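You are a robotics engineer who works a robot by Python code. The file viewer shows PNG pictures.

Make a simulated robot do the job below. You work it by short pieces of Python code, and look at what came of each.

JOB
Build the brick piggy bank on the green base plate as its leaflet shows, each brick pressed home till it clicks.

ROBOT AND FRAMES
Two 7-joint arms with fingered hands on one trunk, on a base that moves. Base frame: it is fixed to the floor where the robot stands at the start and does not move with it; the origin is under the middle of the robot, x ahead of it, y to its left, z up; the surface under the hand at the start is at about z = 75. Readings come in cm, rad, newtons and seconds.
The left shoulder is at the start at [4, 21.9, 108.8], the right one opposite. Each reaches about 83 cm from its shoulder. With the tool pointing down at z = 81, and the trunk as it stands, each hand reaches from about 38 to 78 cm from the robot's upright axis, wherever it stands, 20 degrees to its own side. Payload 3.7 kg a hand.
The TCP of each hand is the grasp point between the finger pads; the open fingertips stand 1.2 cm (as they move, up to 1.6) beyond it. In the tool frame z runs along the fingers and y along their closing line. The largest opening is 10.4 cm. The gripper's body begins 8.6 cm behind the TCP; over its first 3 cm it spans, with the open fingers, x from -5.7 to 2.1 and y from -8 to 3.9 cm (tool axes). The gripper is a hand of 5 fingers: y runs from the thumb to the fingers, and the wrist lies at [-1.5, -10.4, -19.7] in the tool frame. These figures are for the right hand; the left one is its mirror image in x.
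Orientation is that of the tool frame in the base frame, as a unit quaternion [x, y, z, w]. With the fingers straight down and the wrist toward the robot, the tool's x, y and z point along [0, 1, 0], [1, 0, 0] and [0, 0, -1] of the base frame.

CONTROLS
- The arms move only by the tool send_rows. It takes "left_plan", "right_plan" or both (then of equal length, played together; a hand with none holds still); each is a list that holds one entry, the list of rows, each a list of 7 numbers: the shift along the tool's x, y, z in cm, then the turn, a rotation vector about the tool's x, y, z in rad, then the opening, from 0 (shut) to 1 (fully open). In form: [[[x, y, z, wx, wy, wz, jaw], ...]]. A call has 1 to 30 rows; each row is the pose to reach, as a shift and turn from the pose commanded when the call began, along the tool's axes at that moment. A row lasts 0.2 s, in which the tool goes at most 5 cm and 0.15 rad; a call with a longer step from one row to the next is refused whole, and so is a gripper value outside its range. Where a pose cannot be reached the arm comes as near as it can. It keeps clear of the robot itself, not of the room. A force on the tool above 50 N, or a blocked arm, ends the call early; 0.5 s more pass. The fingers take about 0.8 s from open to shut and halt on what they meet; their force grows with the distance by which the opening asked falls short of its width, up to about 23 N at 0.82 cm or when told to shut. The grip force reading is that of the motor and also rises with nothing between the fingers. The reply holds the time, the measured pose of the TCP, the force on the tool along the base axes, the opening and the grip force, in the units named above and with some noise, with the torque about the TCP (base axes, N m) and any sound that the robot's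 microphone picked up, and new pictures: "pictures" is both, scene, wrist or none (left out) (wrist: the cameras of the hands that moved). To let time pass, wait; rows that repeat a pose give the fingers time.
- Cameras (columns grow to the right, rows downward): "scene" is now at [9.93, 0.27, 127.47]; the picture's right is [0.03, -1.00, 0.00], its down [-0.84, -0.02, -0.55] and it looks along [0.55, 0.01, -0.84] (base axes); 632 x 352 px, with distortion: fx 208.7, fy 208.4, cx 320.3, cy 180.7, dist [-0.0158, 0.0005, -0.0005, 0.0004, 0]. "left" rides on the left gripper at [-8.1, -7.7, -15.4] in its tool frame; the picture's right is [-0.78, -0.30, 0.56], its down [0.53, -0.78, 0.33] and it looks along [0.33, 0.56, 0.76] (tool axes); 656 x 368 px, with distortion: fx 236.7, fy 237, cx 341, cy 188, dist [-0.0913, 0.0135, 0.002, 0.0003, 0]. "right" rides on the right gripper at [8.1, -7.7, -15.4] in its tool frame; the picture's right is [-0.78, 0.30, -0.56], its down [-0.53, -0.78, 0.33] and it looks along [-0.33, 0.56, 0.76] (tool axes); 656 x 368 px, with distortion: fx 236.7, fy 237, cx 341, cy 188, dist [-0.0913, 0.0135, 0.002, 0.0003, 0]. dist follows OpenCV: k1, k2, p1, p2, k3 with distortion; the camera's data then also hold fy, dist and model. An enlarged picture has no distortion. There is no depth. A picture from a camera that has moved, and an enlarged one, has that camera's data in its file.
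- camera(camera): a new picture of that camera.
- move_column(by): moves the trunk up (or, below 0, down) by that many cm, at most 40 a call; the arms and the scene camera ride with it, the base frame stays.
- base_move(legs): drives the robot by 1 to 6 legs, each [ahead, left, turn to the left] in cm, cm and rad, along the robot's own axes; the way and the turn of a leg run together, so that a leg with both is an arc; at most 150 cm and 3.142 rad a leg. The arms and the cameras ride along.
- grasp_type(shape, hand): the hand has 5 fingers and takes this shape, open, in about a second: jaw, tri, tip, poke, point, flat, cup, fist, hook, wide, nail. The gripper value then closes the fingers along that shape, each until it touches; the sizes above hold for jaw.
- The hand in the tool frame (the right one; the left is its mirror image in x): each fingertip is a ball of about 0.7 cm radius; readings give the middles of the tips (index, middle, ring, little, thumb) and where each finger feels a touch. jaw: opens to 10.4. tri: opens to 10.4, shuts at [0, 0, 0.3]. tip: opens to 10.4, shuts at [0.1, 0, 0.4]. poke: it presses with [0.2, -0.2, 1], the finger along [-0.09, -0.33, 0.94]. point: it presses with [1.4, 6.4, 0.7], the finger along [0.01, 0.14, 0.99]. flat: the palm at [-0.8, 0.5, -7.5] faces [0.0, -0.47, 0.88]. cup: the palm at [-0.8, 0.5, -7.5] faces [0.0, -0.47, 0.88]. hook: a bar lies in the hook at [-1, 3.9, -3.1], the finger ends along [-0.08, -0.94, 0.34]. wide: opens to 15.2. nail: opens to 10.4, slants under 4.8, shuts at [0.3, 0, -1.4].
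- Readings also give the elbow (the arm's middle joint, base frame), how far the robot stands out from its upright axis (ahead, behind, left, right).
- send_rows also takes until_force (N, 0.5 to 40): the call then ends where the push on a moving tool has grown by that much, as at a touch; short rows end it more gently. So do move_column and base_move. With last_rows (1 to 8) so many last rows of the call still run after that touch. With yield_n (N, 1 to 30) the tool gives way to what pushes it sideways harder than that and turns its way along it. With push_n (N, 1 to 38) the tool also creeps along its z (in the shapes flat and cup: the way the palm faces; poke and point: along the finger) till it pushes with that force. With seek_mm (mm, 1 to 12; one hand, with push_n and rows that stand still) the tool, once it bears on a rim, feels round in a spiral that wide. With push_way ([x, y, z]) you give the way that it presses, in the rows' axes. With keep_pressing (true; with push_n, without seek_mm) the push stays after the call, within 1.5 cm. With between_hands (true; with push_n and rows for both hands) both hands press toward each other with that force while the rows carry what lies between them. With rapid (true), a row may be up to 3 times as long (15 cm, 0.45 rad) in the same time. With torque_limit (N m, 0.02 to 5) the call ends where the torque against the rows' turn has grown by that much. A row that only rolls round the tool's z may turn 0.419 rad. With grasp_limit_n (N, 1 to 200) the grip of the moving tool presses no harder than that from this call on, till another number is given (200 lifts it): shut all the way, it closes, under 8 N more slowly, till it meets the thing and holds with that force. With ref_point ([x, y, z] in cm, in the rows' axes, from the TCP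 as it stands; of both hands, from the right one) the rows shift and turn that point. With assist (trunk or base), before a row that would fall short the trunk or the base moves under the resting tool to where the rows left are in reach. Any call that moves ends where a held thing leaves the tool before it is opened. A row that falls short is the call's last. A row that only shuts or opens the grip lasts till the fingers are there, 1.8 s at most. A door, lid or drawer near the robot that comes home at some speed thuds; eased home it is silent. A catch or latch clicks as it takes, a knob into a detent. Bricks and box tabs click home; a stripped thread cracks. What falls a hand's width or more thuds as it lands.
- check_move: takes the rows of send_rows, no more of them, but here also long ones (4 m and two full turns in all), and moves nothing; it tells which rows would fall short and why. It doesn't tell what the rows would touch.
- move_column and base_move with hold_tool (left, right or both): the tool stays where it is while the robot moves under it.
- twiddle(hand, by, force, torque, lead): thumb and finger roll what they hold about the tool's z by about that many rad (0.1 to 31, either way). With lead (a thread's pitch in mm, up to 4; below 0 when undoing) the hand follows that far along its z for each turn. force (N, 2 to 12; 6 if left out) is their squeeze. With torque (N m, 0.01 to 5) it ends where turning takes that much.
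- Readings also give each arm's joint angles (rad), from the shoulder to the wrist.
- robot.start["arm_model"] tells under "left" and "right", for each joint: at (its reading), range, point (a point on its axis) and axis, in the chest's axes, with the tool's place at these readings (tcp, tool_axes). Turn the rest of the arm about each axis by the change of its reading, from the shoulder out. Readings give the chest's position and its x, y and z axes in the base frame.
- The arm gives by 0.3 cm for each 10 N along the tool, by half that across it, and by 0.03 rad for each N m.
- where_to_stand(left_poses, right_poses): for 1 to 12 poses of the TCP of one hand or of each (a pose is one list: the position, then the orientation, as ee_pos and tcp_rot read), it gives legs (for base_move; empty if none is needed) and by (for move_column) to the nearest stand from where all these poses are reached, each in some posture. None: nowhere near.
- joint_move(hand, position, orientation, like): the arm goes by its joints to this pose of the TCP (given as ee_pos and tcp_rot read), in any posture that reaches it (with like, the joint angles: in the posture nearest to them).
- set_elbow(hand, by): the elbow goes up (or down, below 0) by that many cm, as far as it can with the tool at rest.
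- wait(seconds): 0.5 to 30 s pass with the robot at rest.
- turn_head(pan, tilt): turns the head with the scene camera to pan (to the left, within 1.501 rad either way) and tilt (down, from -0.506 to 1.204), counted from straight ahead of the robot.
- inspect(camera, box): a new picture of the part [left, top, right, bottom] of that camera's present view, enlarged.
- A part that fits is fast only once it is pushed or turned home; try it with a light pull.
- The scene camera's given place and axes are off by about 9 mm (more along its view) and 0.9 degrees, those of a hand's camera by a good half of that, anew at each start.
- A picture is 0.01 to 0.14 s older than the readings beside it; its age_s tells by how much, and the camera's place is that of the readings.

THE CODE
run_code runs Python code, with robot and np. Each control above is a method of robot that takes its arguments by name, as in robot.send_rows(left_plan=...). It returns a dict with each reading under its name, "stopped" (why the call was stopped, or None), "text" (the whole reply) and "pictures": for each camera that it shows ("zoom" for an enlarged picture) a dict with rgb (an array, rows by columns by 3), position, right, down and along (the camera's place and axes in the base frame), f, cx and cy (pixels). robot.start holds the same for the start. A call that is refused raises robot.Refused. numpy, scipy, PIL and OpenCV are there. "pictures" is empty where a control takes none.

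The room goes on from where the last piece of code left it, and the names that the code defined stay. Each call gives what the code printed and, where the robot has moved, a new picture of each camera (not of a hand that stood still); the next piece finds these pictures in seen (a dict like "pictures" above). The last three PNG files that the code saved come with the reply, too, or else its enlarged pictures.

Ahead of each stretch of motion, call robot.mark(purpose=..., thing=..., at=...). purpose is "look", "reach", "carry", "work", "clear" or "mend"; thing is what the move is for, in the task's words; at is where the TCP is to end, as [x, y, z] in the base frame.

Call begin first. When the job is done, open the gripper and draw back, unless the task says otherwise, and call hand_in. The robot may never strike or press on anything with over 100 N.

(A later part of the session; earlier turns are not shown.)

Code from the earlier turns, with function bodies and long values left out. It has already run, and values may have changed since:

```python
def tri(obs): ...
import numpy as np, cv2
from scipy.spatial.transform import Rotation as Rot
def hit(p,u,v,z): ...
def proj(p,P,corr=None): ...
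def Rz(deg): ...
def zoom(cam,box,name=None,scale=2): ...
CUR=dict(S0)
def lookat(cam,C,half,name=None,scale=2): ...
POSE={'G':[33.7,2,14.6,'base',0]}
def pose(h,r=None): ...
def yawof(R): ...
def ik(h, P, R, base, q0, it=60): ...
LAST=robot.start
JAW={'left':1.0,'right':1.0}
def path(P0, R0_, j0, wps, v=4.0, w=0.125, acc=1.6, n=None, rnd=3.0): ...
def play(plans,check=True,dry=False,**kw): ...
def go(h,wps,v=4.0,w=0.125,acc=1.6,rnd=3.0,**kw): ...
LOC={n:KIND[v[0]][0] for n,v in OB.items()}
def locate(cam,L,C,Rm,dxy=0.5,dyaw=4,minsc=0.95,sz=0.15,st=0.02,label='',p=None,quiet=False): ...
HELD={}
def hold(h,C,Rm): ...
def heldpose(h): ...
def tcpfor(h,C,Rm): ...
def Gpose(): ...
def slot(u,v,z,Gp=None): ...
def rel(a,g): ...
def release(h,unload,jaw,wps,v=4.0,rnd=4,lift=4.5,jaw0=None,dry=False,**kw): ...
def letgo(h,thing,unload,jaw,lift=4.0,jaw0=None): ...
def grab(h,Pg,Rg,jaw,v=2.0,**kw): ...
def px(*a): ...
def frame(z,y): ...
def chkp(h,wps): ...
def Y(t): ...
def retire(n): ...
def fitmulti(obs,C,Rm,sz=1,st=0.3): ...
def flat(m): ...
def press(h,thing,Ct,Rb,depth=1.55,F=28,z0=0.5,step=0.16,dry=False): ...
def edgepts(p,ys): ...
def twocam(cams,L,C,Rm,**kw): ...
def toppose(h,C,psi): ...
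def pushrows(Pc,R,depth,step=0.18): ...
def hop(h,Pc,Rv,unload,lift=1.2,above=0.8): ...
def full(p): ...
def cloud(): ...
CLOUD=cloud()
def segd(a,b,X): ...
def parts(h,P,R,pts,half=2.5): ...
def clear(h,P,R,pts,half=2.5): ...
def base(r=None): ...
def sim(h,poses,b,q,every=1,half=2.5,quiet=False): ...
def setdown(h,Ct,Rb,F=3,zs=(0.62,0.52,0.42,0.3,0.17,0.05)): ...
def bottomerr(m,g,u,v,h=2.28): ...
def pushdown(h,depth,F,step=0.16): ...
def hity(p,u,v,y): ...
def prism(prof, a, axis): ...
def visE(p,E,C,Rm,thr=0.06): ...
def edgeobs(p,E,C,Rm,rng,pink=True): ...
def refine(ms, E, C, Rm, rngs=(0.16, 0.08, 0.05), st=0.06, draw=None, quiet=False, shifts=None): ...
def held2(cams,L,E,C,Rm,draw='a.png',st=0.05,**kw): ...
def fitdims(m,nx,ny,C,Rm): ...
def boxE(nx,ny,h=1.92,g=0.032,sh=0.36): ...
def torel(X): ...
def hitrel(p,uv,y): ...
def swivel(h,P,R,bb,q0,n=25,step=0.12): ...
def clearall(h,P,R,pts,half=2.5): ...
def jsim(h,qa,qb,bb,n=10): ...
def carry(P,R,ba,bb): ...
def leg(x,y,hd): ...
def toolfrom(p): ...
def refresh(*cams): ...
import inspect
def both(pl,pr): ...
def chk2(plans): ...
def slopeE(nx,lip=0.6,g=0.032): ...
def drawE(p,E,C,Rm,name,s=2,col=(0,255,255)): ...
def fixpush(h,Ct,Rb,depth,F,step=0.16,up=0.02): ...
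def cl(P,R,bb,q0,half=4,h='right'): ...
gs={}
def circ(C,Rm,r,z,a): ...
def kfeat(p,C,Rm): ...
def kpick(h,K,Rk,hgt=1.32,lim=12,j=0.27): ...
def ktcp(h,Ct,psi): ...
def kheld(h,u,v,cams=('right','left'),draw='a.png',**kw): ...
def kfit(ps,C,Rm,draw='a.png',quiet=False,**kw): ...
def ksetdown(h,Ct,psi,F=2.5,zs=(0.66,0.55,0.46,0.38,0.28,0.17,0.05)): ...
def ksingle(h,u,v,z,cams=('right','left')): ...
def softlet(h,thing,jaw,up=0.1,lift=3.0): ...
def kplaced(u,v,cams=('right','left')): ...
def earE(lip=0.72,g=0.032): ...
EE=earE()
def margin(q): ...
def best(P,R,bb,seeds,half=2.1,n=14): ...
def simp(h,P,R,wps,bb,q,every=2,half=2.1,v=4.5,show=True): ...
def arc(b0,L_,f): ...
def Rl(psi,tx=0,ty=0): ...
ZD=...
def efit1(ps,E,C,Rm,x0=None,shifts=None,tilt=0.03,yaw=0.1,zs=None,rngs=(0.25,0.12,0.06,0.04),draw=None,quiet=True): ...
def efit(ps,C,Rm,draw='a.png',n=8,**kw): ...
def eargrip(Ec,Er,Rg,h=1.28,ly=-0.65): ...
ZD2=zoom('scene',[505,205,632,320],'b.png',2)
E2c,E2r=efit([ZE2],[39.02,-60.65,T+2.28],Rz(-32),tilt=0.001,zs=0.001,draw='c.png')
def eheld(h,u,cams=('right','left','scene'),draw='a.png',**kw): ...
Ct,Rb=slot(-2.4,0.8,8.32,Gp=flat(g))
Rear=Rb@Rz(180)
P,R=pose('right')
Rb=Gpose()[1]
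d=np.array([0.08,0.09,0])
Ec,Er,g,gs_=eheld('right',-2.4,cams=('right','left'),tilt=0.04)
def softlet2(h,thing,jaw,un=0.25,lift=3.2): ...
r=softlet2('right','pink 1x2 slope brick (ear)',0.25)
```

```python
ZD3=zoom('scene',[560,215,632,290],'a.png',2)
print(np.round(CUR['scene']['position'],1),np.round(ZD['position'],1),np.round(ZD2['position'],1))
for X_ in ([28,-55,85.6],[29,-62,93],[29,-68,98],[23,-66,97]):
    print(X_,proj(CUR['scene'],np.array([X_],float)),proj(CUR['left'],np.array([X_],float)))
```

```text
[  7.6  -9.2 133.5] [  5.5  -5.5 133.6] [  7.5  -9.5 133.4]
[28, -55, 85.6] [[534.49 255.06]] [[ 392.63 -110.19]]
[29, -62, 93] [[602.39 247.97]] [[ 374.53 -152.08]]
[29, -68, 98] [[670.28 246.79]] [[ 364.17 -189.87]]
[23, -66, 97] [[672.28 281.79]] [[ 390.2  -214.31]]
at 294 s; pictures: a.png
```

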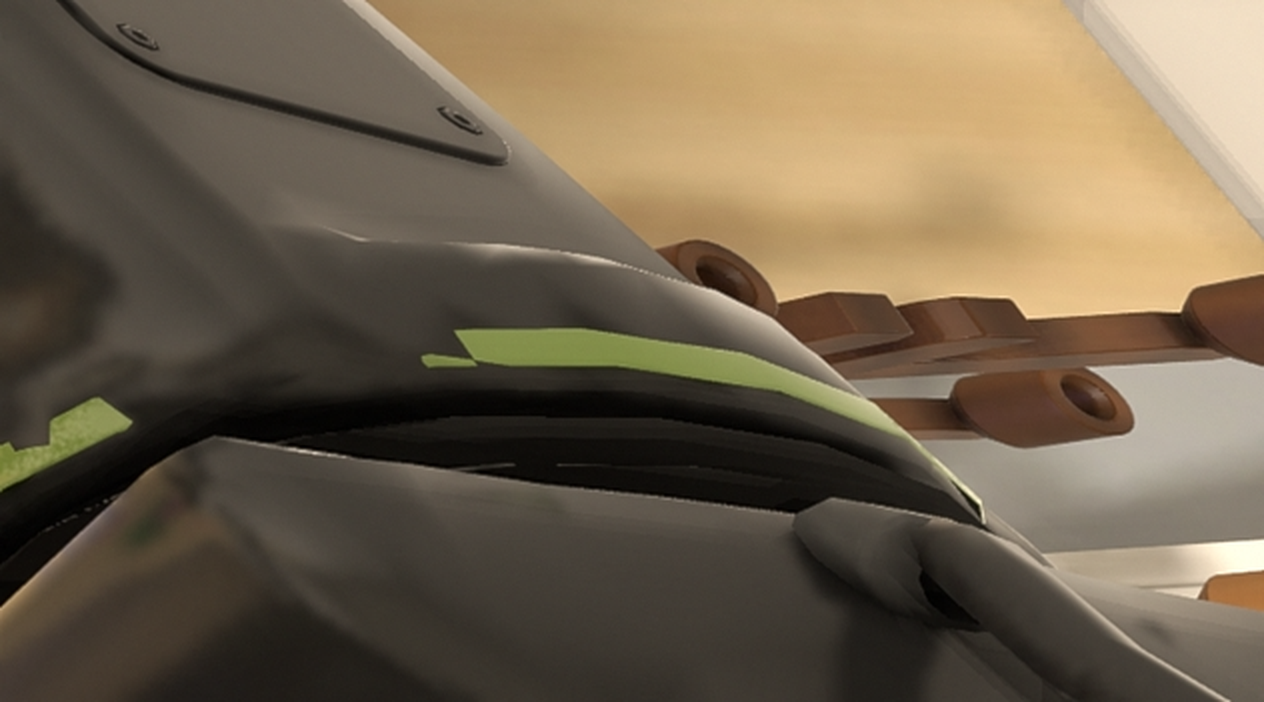

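```python
def seg(a,b,n=12): return np.linspace(a,b,n)
pl3=[]
for x0,zt in((29.3,94.5),(23,94.5)):
    for y,z_ in((-55,86.5),(-61,zt),(-64,zt),(-69,zt),(-75,86.5)):
        for dx in(-1.3,1.3):
            for dy in(-1.3,1.3): pl3.append(seg([x0+dx,y+dy,z_-8],[x0+dx,y+dy,z_],5))
CLOUD['candles']=np.vstack(pl3)
tr=[hit(CUR['scene'],u,v,77.1) for u,v in((419,176),(482,178),(500,234),(431,233))];print(np.round(tr,1))
tr[2]=np.array([36.4,-55.7,77.1]);CLOUD['tray']=np.vstack([seg(tr[i],tr[(i+1)%4],25) for i in range(4)])
Re=Rl(148.2,0,0);Pe=eargrip(E2c,E2r,Re);print(Pe)
P,R=pose('right');bb=base();q=np.array(LAST['right_joint angles'])
wps=[(P+[1.5,-3,2],R,0.3),(np.array([39,-35,88]),Rl(165,0,-8),0.34),(Pe+[0.3,2,7],Re,0.34),(Pe+[0,0,3],Re,0.34)]
pl=path(P,R,JAW['right'],wps,v=4.6,w=0.13,rnd=2.5);print(len(pl),chk2({'right':pl+[(Pe,Re,0.3)]}))
for a,b_,c in pl+[(Pe,Re,0.3)]:
    q,e,pts=ik('right',a,b_,bb,q,100);print(np.round(a,1),np.round(q,2),np.round(pts[3]),sorted(clearall('right',a,b_,pts,2.4).items(),key=lambda x:x[1])[:3])
```

```text
[[ 51.3 -33.7  77.1]
 [ 54.8 -54.   77.1]
 [ 35.9 -55.3  77.1]
 [ 32.3 -36.1  77.1]]
[ 38.61 -60.99  76.64]
17 every row is in reach
[31.2  1.8 87.2] [ 1.19  0.22 -1.35  1.42  2.01 -1.57 -2.23] [ 36. -32. 103.] [('thumb', 5.7), ('fing', 5.9), ('palm', 10.1)]
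[32.3 -0.8 88.5] [ 1.21  0.29 -1.33  1.47  2.04 -1.6  -2.23] [ 36. -34. 104.] [('thumb', 7.1), ('fing', 7.2), ('palm', 11.2)]
[33.2 -5.1 88.6] [ 1.21  0.42 -1.32  1.56  2.05 -1.61 -2.17] [ 35. -38. 105.] [('thumb', 7.6), ('fing', 7.7), ('palm', 12.1)]
[34.1 -9.7 88.5] [ 1.2   0.55 -1.32  1.64  2.05 -1.62 -2.13] [ 35. -42. 105.] [('fing', 9.8), ('thumb', 10.1), ('palm', 13.7)]
[ 35.  -14.2  88.4] [ 1.2   0.67 -1.32  1.69  2.06 -1.63 -2.11] [ 33. -45. 106.] [('upper', 12.4), ('fing', 13.0), ('fore', 13.1)]
[ 35.9 -18.7  88.3] [ 1.2   0.78 -1.31  1.73  2.06 -1.66 -2.1 ] [ 32. -49. 107.] [('upper', 10.4), ('fore', 11.1), ('thumb', 16.1)]
[ 36.7 -23.2  88.2] [ 1.2   0.89 -1.31  1.74  2.06 -1.68 -2.11] [ 30. -51. 108.] [('upper', 9.4), ('fore', 10.1), ('thumb', 15.1)]
[ 37.6 -27.7  88.1] [ 1.2   0.99 -1.31  1.73  2.05 -1.71 -2.12] [ 28. -54. 108.] [('upper', 9.1), ('fore', 9.8), ('thumb', 12.1)]
[ 38.5 -32.2  88.1] [ 1.21  1.08 -1.31  1.69  2.03 -1.75 -2.14] [ 26. -56. 109.] [('upper', 9.3), ('fore', 10.0), ('thumb', 10.3)]
[ 39.  -36.8  87.7] [ 1.2   1.15 -1.32  1.65  2.02 -1.78 -2.19] [ 25. -57. 110.] [('upper', 9.6), ('fing', 9.6), ('thumb', 10.0)]
[ 39.  -41.3  86.9] [ 1.18  1.23 -1.33  1.59  2.   -1.79 -2.26] [ 23. -59. 110.] [('fing', 9.3), ('upper', 10.0), ('fore', 10.3)]
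[ 39.  -45.8  86. ] [ 1.16  1.28 -1.34  1.51  1.98 -1.81 -2.34] [ 21. -60. 111.] [('fing', 8.3), ('fore', 9.6), ('thumb', 10.2)]
[ 38.9 -50.3  85.2] [ 1.14  1.32 -1.35  1.4   1.96 -1.83 -2.43] [ 21. -60. 111.] [('fing', 5.5), ('palm', 7.4), ('thumb', 8.1)]
[ 38.9 -54.9  84.4] [ 1.13  1.33 -1.36  1.26  1.93 -1.85 -2.52] [ 20. -60. 111.] [('fing', 3.3), ('palm', 5.8), ('thumb', 6.5)]
[ 38.9 -59.   83.1] [ 1.11  1.31 -1.38  1.1   1.9  -1.86 -2.63] [ 20. -60. 111.] [('fing', 2.9), ('palm', 5.0), ('thumb', 6.8)]
[ 38.7 -60.5  80.6] [ 1.07  1.28 -1.4   1.    1.89 -1.83 -2.71] [ 21. -60. 110.] [('fing', 3.0), ('palm', 4.5), ('fore', 6.0)]
[ 38.6 -61.   79.6] [ 1.06  1.26 -1.41  0.96  1.89 -1.81 -2.74] [ 21. -59. 109.] [('fing', 3.3), ('palm', 4.3), ('fore', 5.4)]
[ 38.6 -61.   76.6] [ 1.01  1.21 -1.42  0.89  1.9  -1.76 -2.79] [ 22. -59. 108.] [('fing', 2.4), ('fore', 3.6), ('palm', 3.8)]
at 294 s; pictures: scene
```

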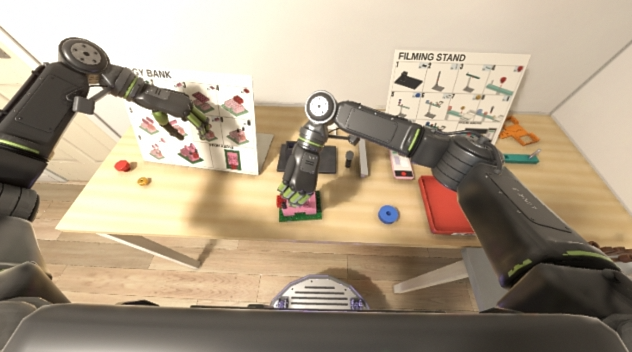

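```python
robot.mark(purpose='reach',thing='second pink 1x2 slope brick (ear)',at=[float(v) for v in Pe])
wps=[(P+[1.5,-3,2],R,0.3),(np.array([40,-35,88.5]),Rl(165,0,-8),0.34),(Pe+[1.0,2,7.5],Re,0.34),(Pe+[0,0,3],Re,0.34)]
pl=path(P,R,JAW['right'],wps,v=4.4,w=0.13,rnd=2.5);c_=chk2({'right':pl});print(c_)
if 'every row' in c_:
    r=play({'right':pl});print(LAST['right_joint angles'],LAST['right_elbow'])
    refresh('right');z=lookat('right',[38.7,-61,76.6],2.4)
    Ec,Er=efit([z],E2c,E2r,tilt=0.001,zs=0.06)
    print(cl(Pe,Re,base(),np.array(LAST['right_joint angles']),2.4))
```

```text
every row is in reach
t 298.9 right [ 38.77 -60.9   79.53] yaw 148.4 z-axis [ 0.  0. -1.] F [-0.5, -0.6, 0.2] T [0.01, -0.01, 0.01] w 3.56 grip 0.1 stop None {"right joints allow a turn about the tool's z of": [2.967, -0.349]}
[1.061, 1.274, -1.412, 0.983, 1.897, -1.806, -2.733] [21.06, -59.67, 109.64]
efit [ 39.35 -60.54  77.35] axis [ 0. -0.  1.] slope dir -121.2 n [203] score 164
(array([ 1.01,  1.22, -1.43,  0.9 ,  1.9 , -1.76, -2.78]), np.float64(0.0001), {'upper': 7.6, 'fore': 3.6, 'wrist': 8.5, 'palm': 3.8, 'cam': 7.8, 'fing': 2.4, 'thumb': 5.6})
at 299 s; pictures: scene, right, a.png
```

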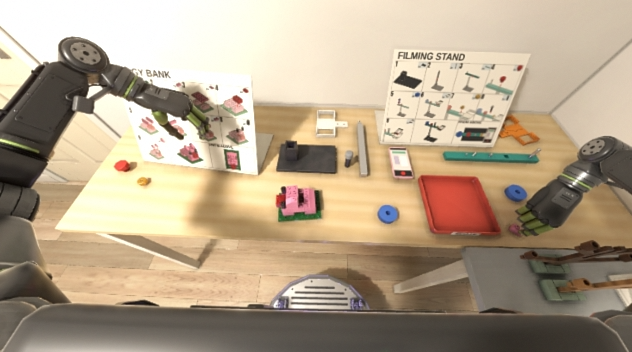

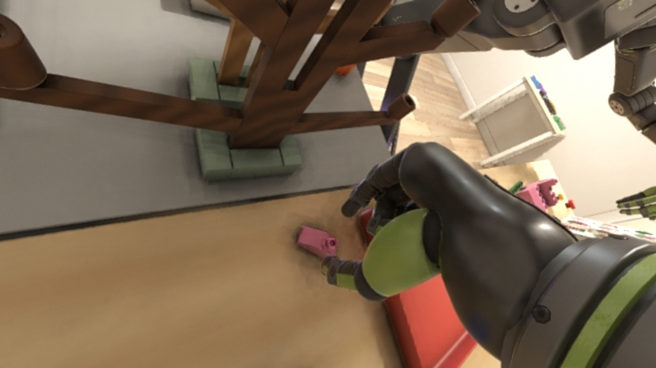

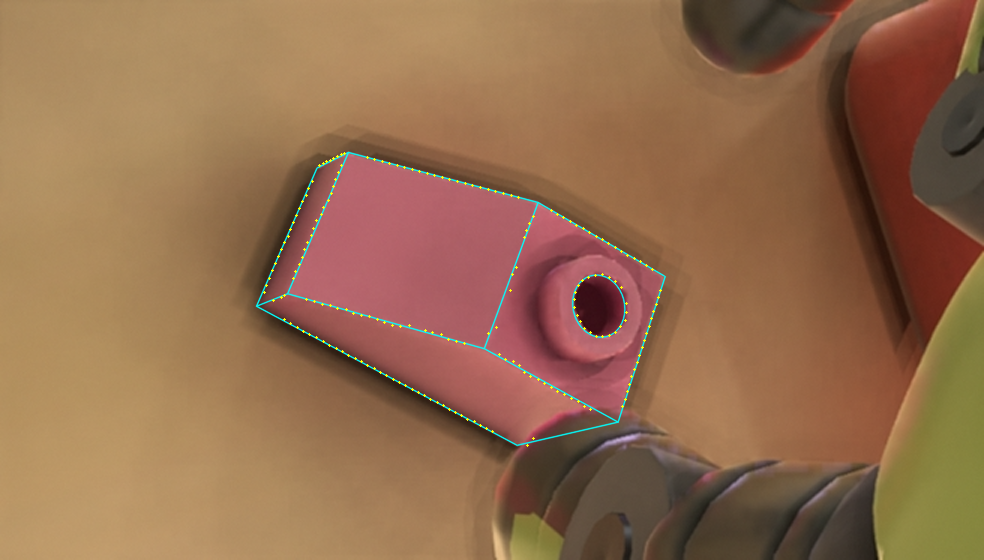

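```python
t1=tri([(ZD2,*px(538,292)),(CUR['right'],408,103)]);t2=tri([(ZD2,*px(911,239)),(CUR['right'],470,5)]);print(t1,t2)
Re=Rl(148.6);Pg=eargrip(Ec,Er,Re,h=1.3,ly=-0.65)
if t2[0][2]<95:
    r=go('right',[(Pg+[0,0,0.35],Re,0.3)],v=1.8);print(LAST['right_elbow'])
    refresh('right');z=lookat('right',[38.9,-61,76.6],2.4)
    Ec,Er=efit([z],Ec,Er,tilt=0.001,zs=0.08)
    Pg=eargrip(Ec,Er,Re,h=1.3,ly=-0.65);P,R=pose('right');print('tool error',R.T@(P-Pg),LAST['right_fingertips'])
```

```text
(array([ 28.52, -55.44,  84.98]), [array([-2.4, -2.2]), array([-0.9, -1.9])]) (array([ 29.32, -60.1 ,  93.25]), [array([-5.7, -2.6]), array([-0.9, -5.1])])
t 300.0 right [ 38.75 -61.13  77.03] yaw 148.4 z-axis [-0.01  0.01 -1.  ] F [-0.8, 0.4, -0.6] T [0.02, 0.01, -0.03] w 3.3 grip 0.0 stop None {"right joints allow a turn about the tool's z of": [2.967, -0.349]}
[22.05, -58.56, 107.95]
efit [ 39.05 -60.65  77.44] axis [ 0.01 -0.    1.  ] slope dir -121.2 n [191] score 152
tool error [-0.05 -0.01 -0.28] [[-0.04, 2.32, 0.44], [-0.81, -0.44, -4.72], [-2.5, -0.65, -5.52], [-3.63, -0.75, -6.23], [-0.01, -2.28, 0.31]]
at 300 s; pictures: scene, right, a.png
```

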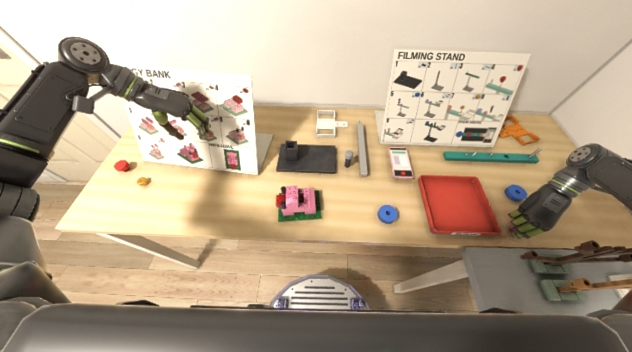

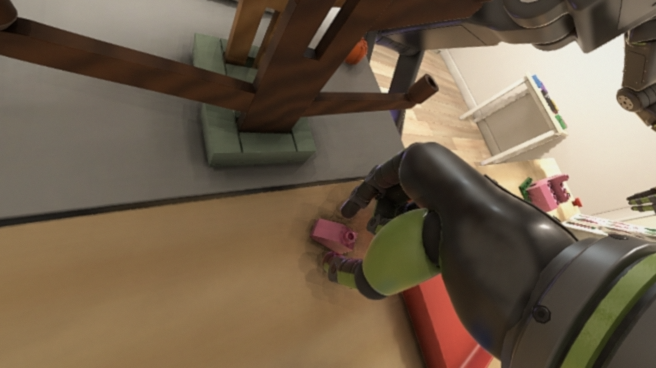

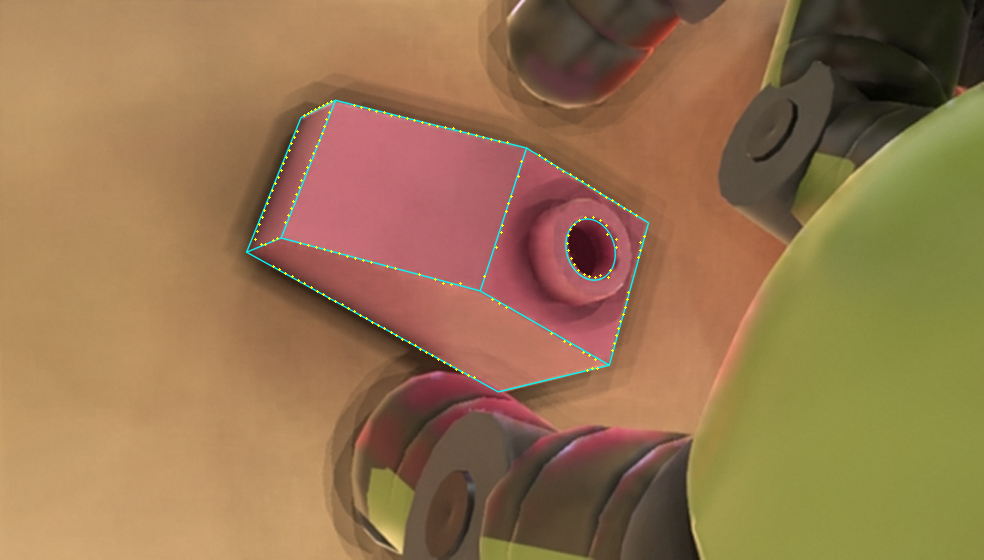

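```python
Pc=Pg-[0,0,0.03]
r=play({'right':[((P+Pc)/2,Re,JAW['right']),(Pc,Re,JAW['right']),(Pc,Re,0.0)]},grasp_limit_n=15)
refresh('right');z=lookat('right',[38.9,-61,76.6],2.4)
Ec,Er=efit([z],Ec,Er,tilt=0.03,zs=0.08)
hold('right',Ec,Er);print(HELD['right'],LAST['right_fingertips'])
P,R=pose('right');print([np.round(Er.T@(P+R@np.array(t)-Ec)+[0,0,2.28],2) for t in (LAST['right_fingertips'][0],LAST['right_fingertips'][4])])
refresh('scene','left')
for cam in ['scene','left']:
    g=locate(cam,LOC['G'],*Gpose(),label='G',st=0.004,quiet=True);gs[cam]=g
    if g: print(cam,len(g['L']),g['C'],np.degrees(np.arctan2(g['R'][1,0],g['R'][0,0])))
```

```text
t 302.4 right [ 38.6  -61.14  76.65] yaw 148.8 z-axis [-0.    0.01 -1.  ] F [-0.4, 0.5, 0.1] T [0.01, 0.02, 0.02] w 1.28 grip 14.7 stop None {'right_touch': [[0.1, 0.71, 0.35], None, None, None, [-0.04, -0.87, 0.12]], "right joints allow a turn about the tool's z of": [2.967, -0.349]}
efit [ 39.08 -60.65  77.54] axis [-0.01 -0.01  1.  ] slope dir -120.0 n [153] score 126
(array([-0.61, -0.08, -0.71]), array([[-0.02, -1.  ,  0.01],
       [-1.  ,  0.02,  0.01],
       [-0.01, -0.01, -1.  ]])) [[0.15, 1.01, 0.4], [-0.92, -0.29, -5.2], [-2.53, -0.66, -5.97], [-3.61, -0.76, -6.57], [-0.03, -1.43, 0.17]]
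[array([-1.11, -0.74,  1.19]), array([ 1.33, -0.61,  1.39])]
scene 28 [33.65  1.95 76.1 ] 16.47117178821099
left 26 [33.54  2.01 76.14] 16.411132604096505
at 302 s; pictures: scene, right, a.png
```

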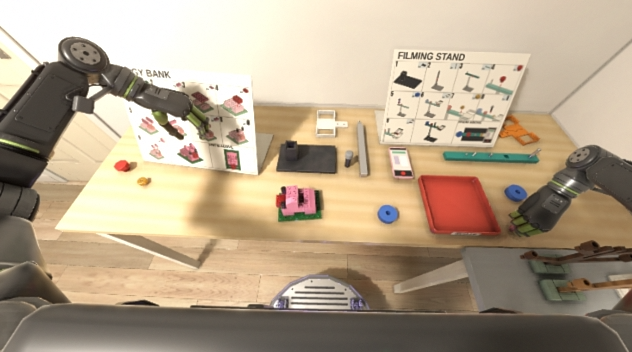

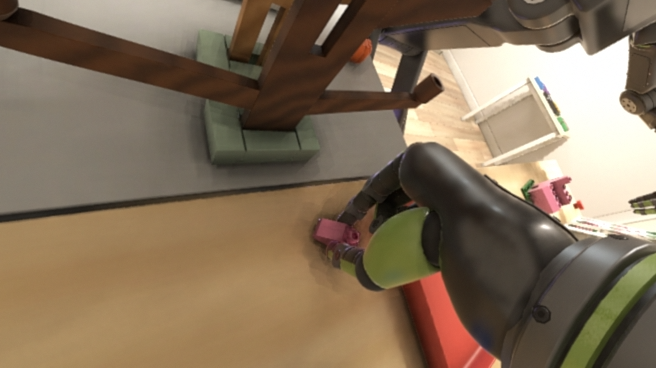

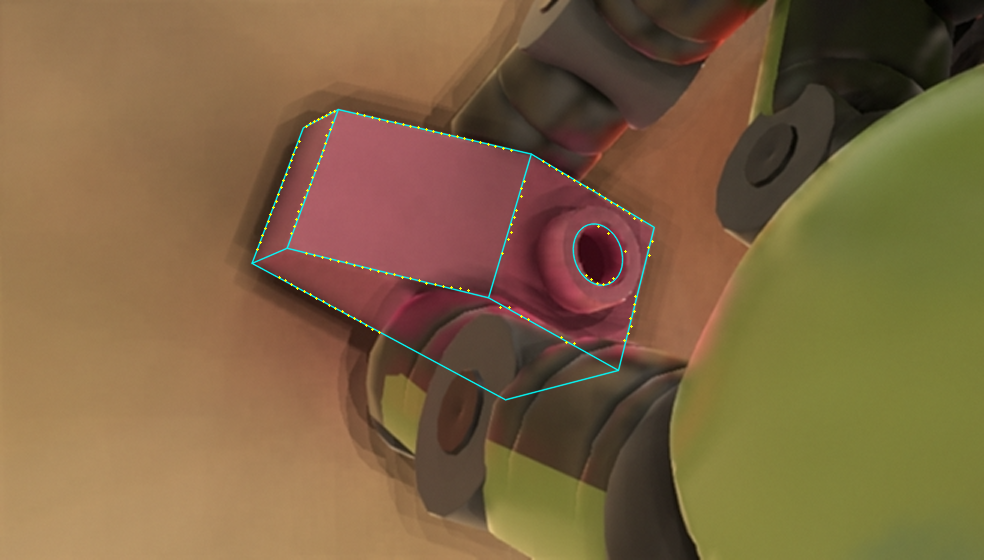

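```python
POSE['G'][:3]=[33.63,1.97,16.46]
LG=np.array(LOC['G']);keep=~((np.abs(LG[:,2]-6.4)<.1)&(np.abs(LG[:,0])>2));LOC['G']=np.r_[LG[keep],[[-2.4,0.8,8.32]]]
Ct,Rb=slot(2.4,0.8,8.32);Rear=Rb@Rz(180)
Pn,_=tcpfor('right',Ct,Rear);Ph,Rh=tcpfor('right',Ct+[0,0,0.9],Rear);print(Ph,yawof(Rh),Rh[:,2])
robot.mark(purpose='carry',thing='second pink 1x2 slope brick (ear)',at=[float(v) for v in Pn])
P,R=pose('right');bb=base();q=np.array(LAST['right_joint angles'])
wps=[(P+[0.4,0.2,4],R,0),(np.array([41,-52,85.5]),Rl(132),0),(np.array([41,-26,88]),Rl(76),0),(Ph+Rb@[0.8,-3.5,3.0],Rl(22),0),(Ph+[0,0,1.0],Rh,0),(Ph,Rh,0)]
pl=path(P,R,0,wps,v=4.4,w=0.135,rnd=1.6);c_=chk2({'right':pl});print(len(pl),c_);worst=9
for a,b_,c in pl:
    q,e,pts=ik('right',a,b_,bb,q,100);cc=sorted(clearall('right',a,b_,pts,1.5).items(),key=lambda x:x[1])[:2];worst=min(worst,cc[0][1]);print(np.round(a,1),round(yawof(b_)),round(margin(q),2),cc)
if 'every row' in c_ and worst>2:
    r=play({'right':pl})
    Ec,Er,g,gs_=eheld('right',2.4,cams=('right','left'),tilt=0.04)
```

```text
[35.63  4.03 84.58] 15.252270217390231 [ 0.01  0.01 -1.  ]
21 every row is in reach
[ 38.8 -61.1  77.7] 149 0.22 [('fing', 3.3), ('fore', 4.3)]
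[ 39.1 -60.8  80.4] 148 0.17 [('fing', 4.3), ('palm', 5.0)]
[ 39.8 -57.5  82.6] 142 0.18 [('fing', 4.6), ('thumb', 5.5)]
[ 40.6 -53.7  84.6] 135 0.23 [('fing', 6.7), ('thumb', 6.7)]
[ 41.  -50.   85.7] 128 0.32 [('cam', 8.5), ('thumb', 8.7)]
[ 41.  -46.4  86. ] 120 0.45 [('cam', 7.8), ('fore', 9.2)]
[ 41.  -42.8  86.4] 112 0.59 [('cam', 8.6), ('fore', 9.5)]
[ 41.  -39.2  86.7] 104 0.73 [('fing', 9.0), ('fore', 10.0)]
[ 41.  -35.6  87.1] 97 0.71 [('fing', 9.0), ('thumb', 9.4)]
[ 41.  -32.   87.4] 89 0.61 [('thumb', 9.6), ('fing', 10.2)]
[ 41.  -28.4  87.8] 81 0.51 [('upper', 10.5), ('fore', 10.9)]
[ 40.8 -24.7  88. ] 73 0.43 [('upper', 10.1), ('fore', 10.7)]
[ 40.3 -20.9  87.9] 66 0.36 [('upper', 9.4), ('fore', 10.1)]
[ 39.8 -17.   87.9] 58 0.31 [('upper', 8.8), ('fore', 9.5)]
[ 39.3 -13.2  87.8] 50 0.29 [('upper', 9.0), ('fore', 9.7)]
[38.8 -9.3 87.7] 43 0.3 [('fing', 9.3), ('thumb', 10.5)]
[38.2 -5.5 87.7] 35 0.36 [('fing', 7.1), ('thumb', 7.8)]
[37.7 -1.6 87.6] 27 0.42 [('fing', 6.2), ('thumb', 6.4)]
[36.8  2.  86.9] 20 0.31 [('fing', 5.5), ('thumb', 5.7)]
[35.7  3.8 85.4] 16 0.27 [('fing', 4.0), ('thumb', 4.2)]
[35.6  4.  84.6] 15 0.28 [('fing', 3.3), ('thumb', 3.5)]
t 307.6 right [35.48  4.01 84.44] yaw 15.4 z-axis [ 0.01  0.01 -1.  ] F [-0.5, 0.1, 0.4] T [0.0, 0.02, 0.01] w 1.11 grip 15.0 stop None {'right_touch': [[0.15, 0.78, 0.35], None, None, None, [0.23, -0.79, 0.32]], "right joints allow a turn about the tool's z of": [1.571, -4.189]}
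right 18 [33.63  1.93 76.12] 16.40; left 22 [33.72  2.1  76.03] 16.44; efit [35.43  3.68 85.15] axis [ 0.04 -0.02  1.  ] slope dir 100.3 n [157, 138] score 205
top [2.21 1.18 9.04] rot [ 1.6  2.  -6.1] hand says [2.24 1.03 9.12]
stud errors [array([-0.27,  0.44]), array([-0.1 ,  0.43])]
at 308 s; pictures: scene, right, a.png
```

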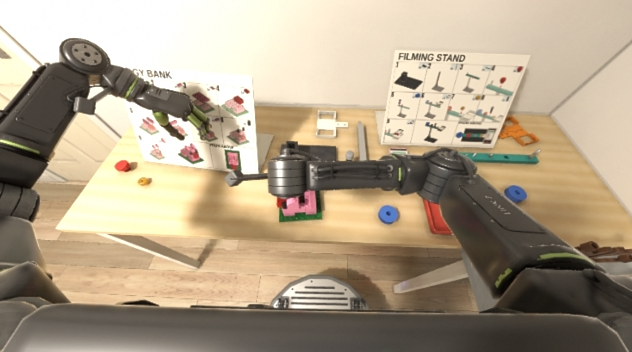

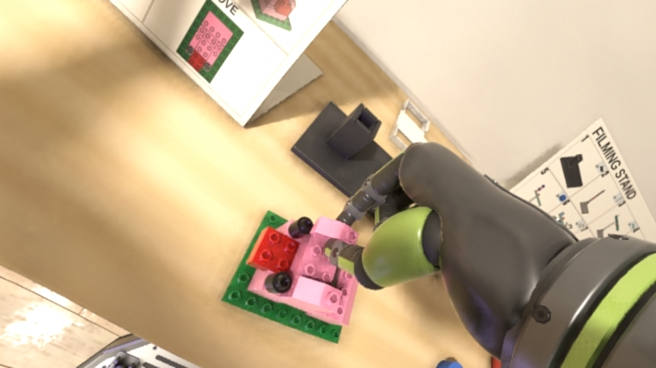

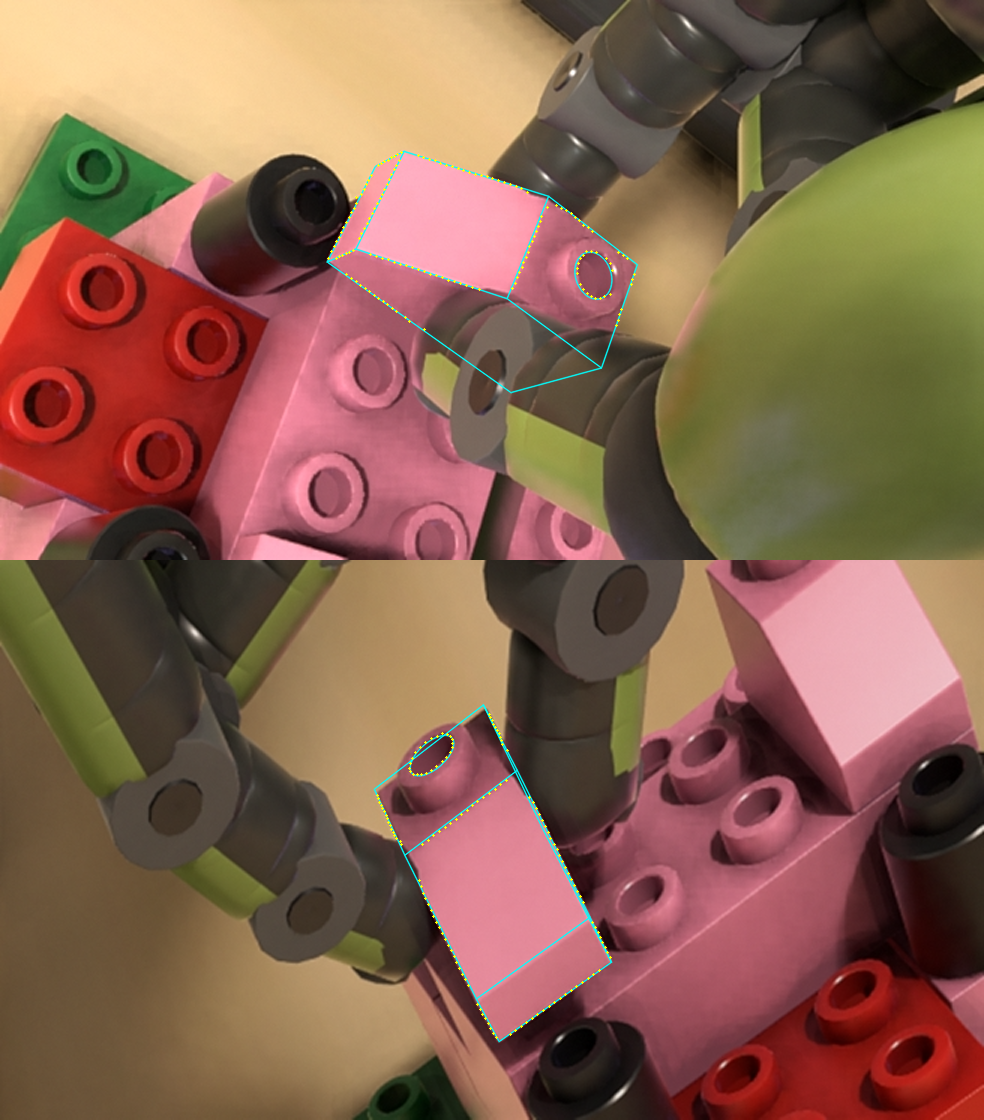

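```python
hold('right',Ec,Er)
Ct,Rb=slot(2.4,0.8,8.32,Gp=flat(g));Rear=Rb@Rz(180)
r=setdown('right',Ct,Rear,F=2.5,zs=(0.7,0.6,0.52,0.44,0.36,0.27,0.16,0.05))
print([l for l in r['text'].split('\n') if 'heard' in l])
Ec,Er,g,gs_=eheld('right',2.4,cams=('right','left'),tilt=0.04)
```

```text
t 309.7 right [35.71  3.63 84.03] yaw 21.5 z-axis [ 0.05 -0.   -1.  ] F [0.3, -0.4, 1.0] T [-0.02, -0.01, 0.02] w 1.21 grip 14.9 stop stopped in row 8 (right hand): the force on the tool changed by as much as was asked; the commanded pose now lies on the row's line, as far along as the tool got {'right_touch': [[0.23, 0.59, 0.29], None, None, None, [0.05, -0.95, 0.21]], "right joints allow a turn about the tool's z of": [1.571, -4.189], 'stopped in row 8 (right hand)': "the force on the tool changed by as much as was asked; the commanded pose now lies on the row's line, as far along as the tool got"}
[]
right 19 [33.77  1.83 76.04] 16.32; left 22 [33.71  2.11 76.04] 16.44; efit [35.93  3.14 84.74] axis [-0.03 -0.02  1.  ] slope dir 103.9 n [54, 74] score 77
top [2.44 0.64 8.7 ] rot [ 0.6 -2.  -2.4] hand says [2.37 0.73 8.65]
stud errors [array([ 0.12, -0.14]), array([ 0.19, -0.14])]
at 310 s; pictures: scene, right, a.png
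```

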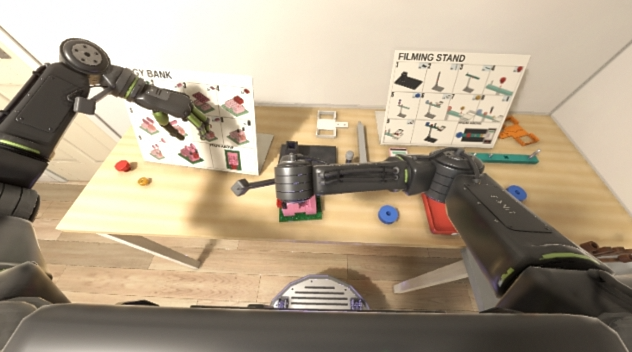

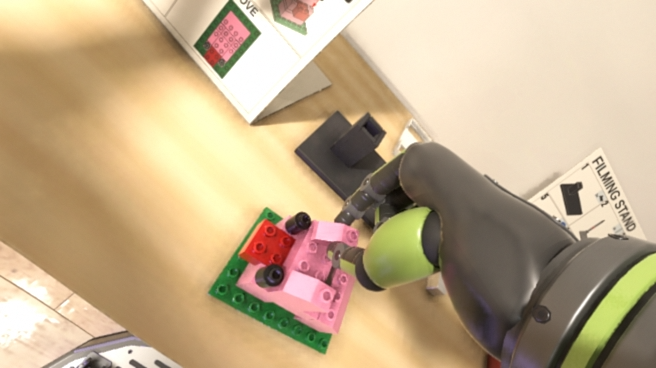

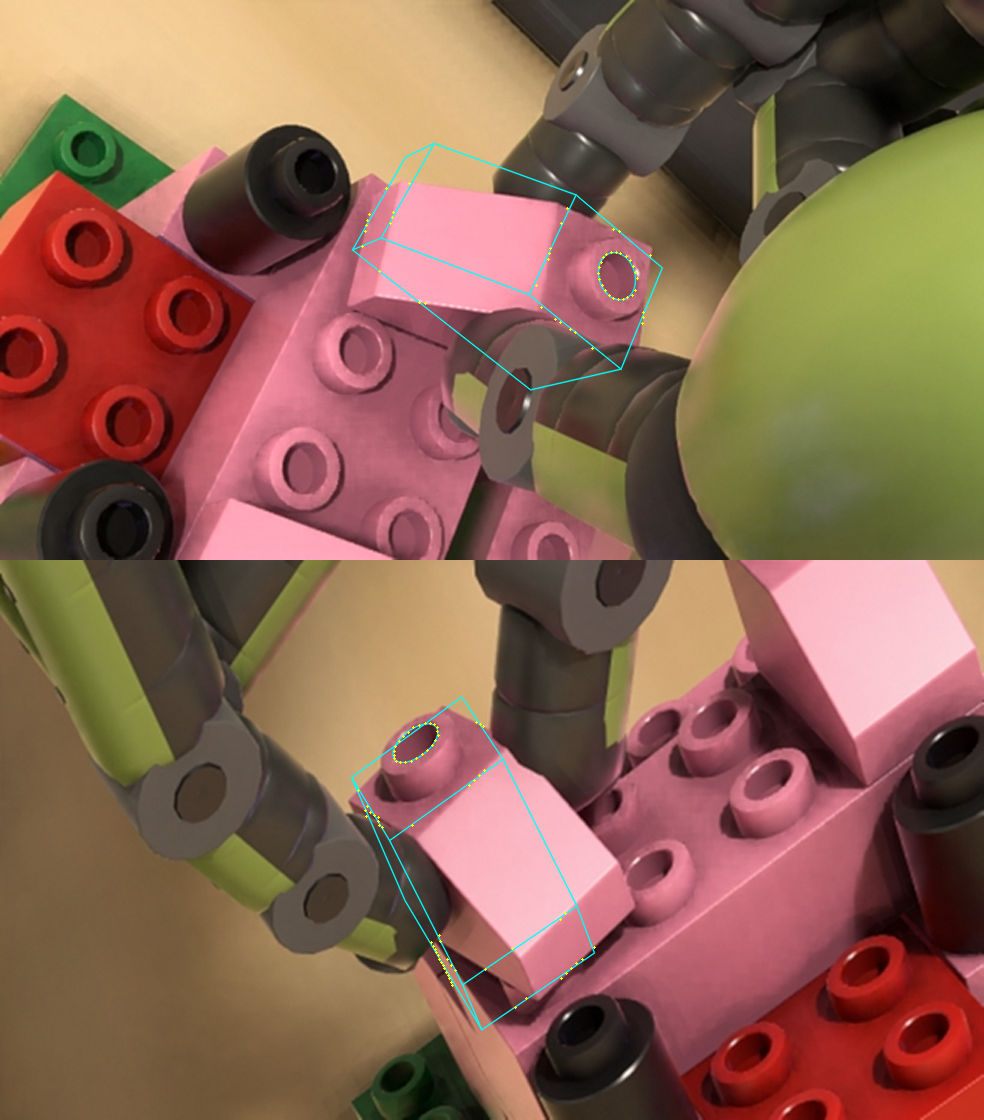

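```python
def efitw(ps,C,Rm,draw='a.png',**kw):
    best=None
    for dy in(-12,-6,0,6,12,18):
        piv=np.array(C)+Rm@[0,-.7,0];R2=Rz(dy)@Rm;C2=piv-R2@[0,-.7,0]
        x0=np.r_[C2-C,0,0,np.radians(dy)]
        try: efit1(ps,EE,C,Rm,x0=x0,yaw=0.5,**kw)
        except Exception: continue
        if best is None or efit1.score>best[0]: best=(efit1.score,efit1.x)
    x=best[1];return efit(ps,np.array(C)+x[:3],Rot.from_rotvec(x[3:]).as_matrix()@Rm,draw=draw,n=4,**kw)
exec(inspect.getsource(eheld).replace("Ec,Er=efit(ps","Ec,Er=efitw(ps"))
Ec,Er,g,gs_=eheld('right',2.4,cams=('right','left'),tilt=0.06)
P,R=pose('right');print(LAST['right_fingertips'],LAST['right_touch'])
print([np.round(Er.T@(P+R@np.array(t)-Ec)+[0,0,2.28],2) for t in (LAST['right_fingertips'][0],LAST['right_fingertips'][4])])
```

```text
right 19 [33.77  1.83 76.04] 16.32; left 22 [33.71  2.11 76.04] 16.44; efit [35.93  3.16 84.72] axis [-0.02  0.    1.  ] slope dir 119.8 n [168, 171] score 239
top [2.44 0.66 8.68] rot [-0.5 -0.8 13.5] hand says [2.37 0.73 8.65]
stud errors [array([ 0.08, -0.16]), array([-0.3, -0.2])]
[[0.31, 1.07, 0.4], [-0.89, -0.16, -5.88], [-2.51, -0.52, -6.48], [-3.77, -0.57, -7.07], [-0.01, -1.43, 0.18]] [[0.23, 0.59, 0.29], None, None, None, [0.05, -0.95, 0.21]]
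[array([-1.26, -0.66,  1.26]), array([ 1.26, -0.72,  1.4 ])]
at 310 s; pictures: a.png
```

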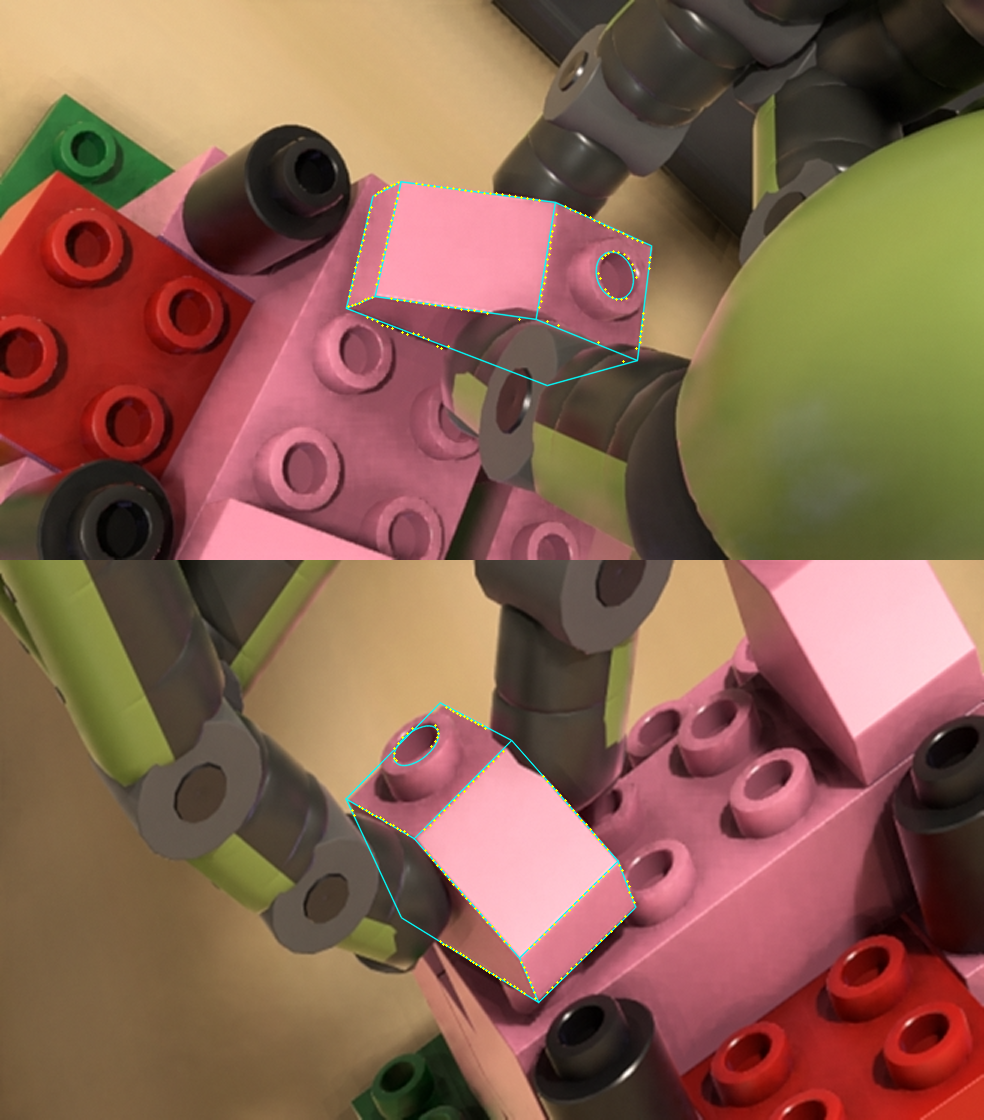

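```python
hold('right',Ec,Er)
Ct,Rb=slot(2.4,0.8,8.32,Gp=flat(g));Rear=Rb@Rz(180)
Pe_,Re_=tcpfor('right',Ct+[0,0,0.52],Rear);P,R=pose('right');print(P,Pe_,yawof(Re_))
pl=[(P+[0,0,0.14],R,0)]+path(P+[0,0,0.14],R,0,[(Pe_,Re_,0)],v=1,w=0.07)
r=play({'right':pl},grasp_limit_n=11)
Ec,Er,g,gs_=eheld('right',2.4,cams=('right','left'),tilt=0.06);print(LAST['right_fingertips'])
```

```text
[35.81  3.68 84.06] [35.85  3.82 84.23] 7.918243602714076
t 311.3 right [35.91  3.73 84.22] yaw 7.9 z-axis [ 0.04 -0.01 -1.  ] F [0.0, 0.0, 0.1] T [0.02, 0.02, 0.01] w 1.13 grip 10.6 stop None {'right_touch': [[0.13, 0.76, 0.38], None, None, None, [0.19, -0.94, 0.41]], "right joints allow a turn about the tool's z of": [1.396, -4.363]}
right 18 [33.65  1.94 76.02] 16.38; left 22 [33.73  2.12 76.04] 16.46; efit [35.69  3.35 84.79] axis [-0.01 -0.01  1.  ] slope dir 94.2 n [150, 157] score 225
top [2.33 0.8  8.78] rot [  0.   -0.9 -12.2] hand says [2.46 0.78 8.81]
stud errors [array([-0.03,  0.  ]), array([ 0.31, -0.04])]
[[0.12, 1.14, 0.41], [-0.89, -0.16, -5.88], [-2.51, -0.52, -6.48], [-3.77, -0.57, -7.07], [0.23, -1.45, 0.25]]
at 311 s; pictures: scene, right, a.png
```

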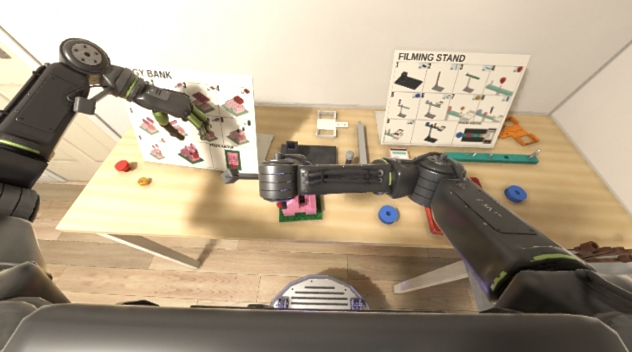

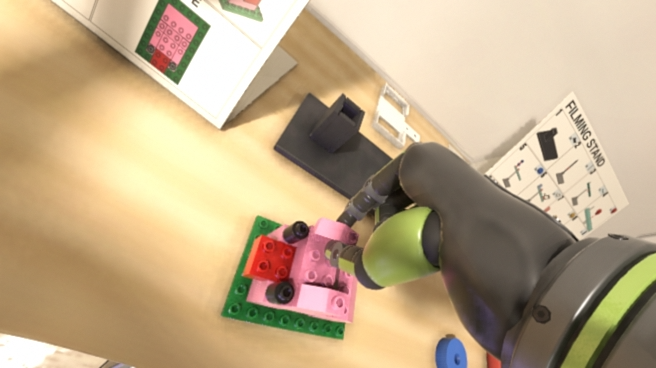

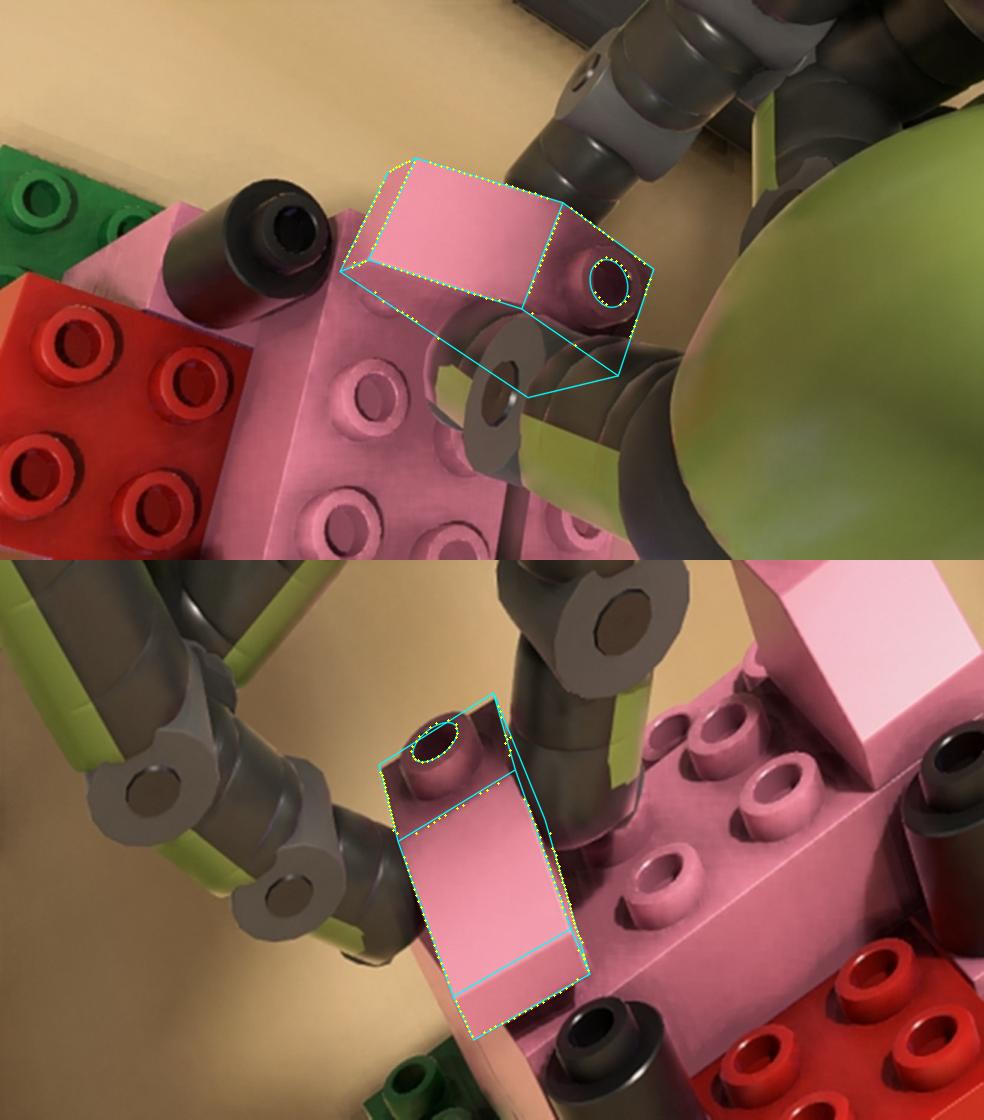

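```python
hold('right',Ec,Er)
Ct,Rb=slot(2.4,0.8,8.32,Gp=flat(g));Rear=Rb@Rz(180)
piv=Ct+Rb@[0,.8,0];R2=Rz(-3)@Rear;C2=piv+R2@[0,.8,0]
Pe_,Re_=tcpfor('right',C2+[0,0,0.48],R2);P,R=pose('right');print(P,Pe_,yawof(Re_))
pl=path(P,R,0,[(Pe_,Re_,0)],v=1,w=0.035);print(len(pl))
r=play({'right':pl})
Ec,Er,g,gs_=eheld('right',2.4,cams=('right','left'),tilt=0.06);print(LAST['right_fingertips'])
```

```text
[35.81  3.91 84.17] [35.71  3.94 84.19] 17.02450458716986
7
t 312.9 right [35.73  3.9  84.2 ] yaw 16.8 z-axis [ 0.03 -0.01 -1.  ] F [0.4, -0.3, -1.1] T [-0.04, 0.0, -0.01] w 1.14 grip 10.8 stop None {'right_touch': [[0.13, 0.65, 0.33], None, None, None, [-0.03, -0.86, 0.34]], "right joints allow a turn about the tool's z of": [1.571, -4.189]}
right 19 [33.68  1.89 76.11] 16.53; left 22 [33.72  2.11 76.03] 16.45; efit [35.77  3.3  84.96] axis [-0.    0.03  1.  ] slope dir 109.3 n [166, 163] score 224
top [2.41 0.76 8.85] rot [-1.5  0.5  2.7] hand says [2.32 0.83 8.82]
stud errors [array([-0.01, -0.11]), array([-0.08, -0.11])]
[[0.12, 1.14, 0.41], [-0.89, -0.16, -5.88], [-2.51, -0.52, -6.48], [-3.77, -0.57, -7.07], [0.01, -1.35, 0.34]]
at 313 s; pictures: scene, right, a.png
```

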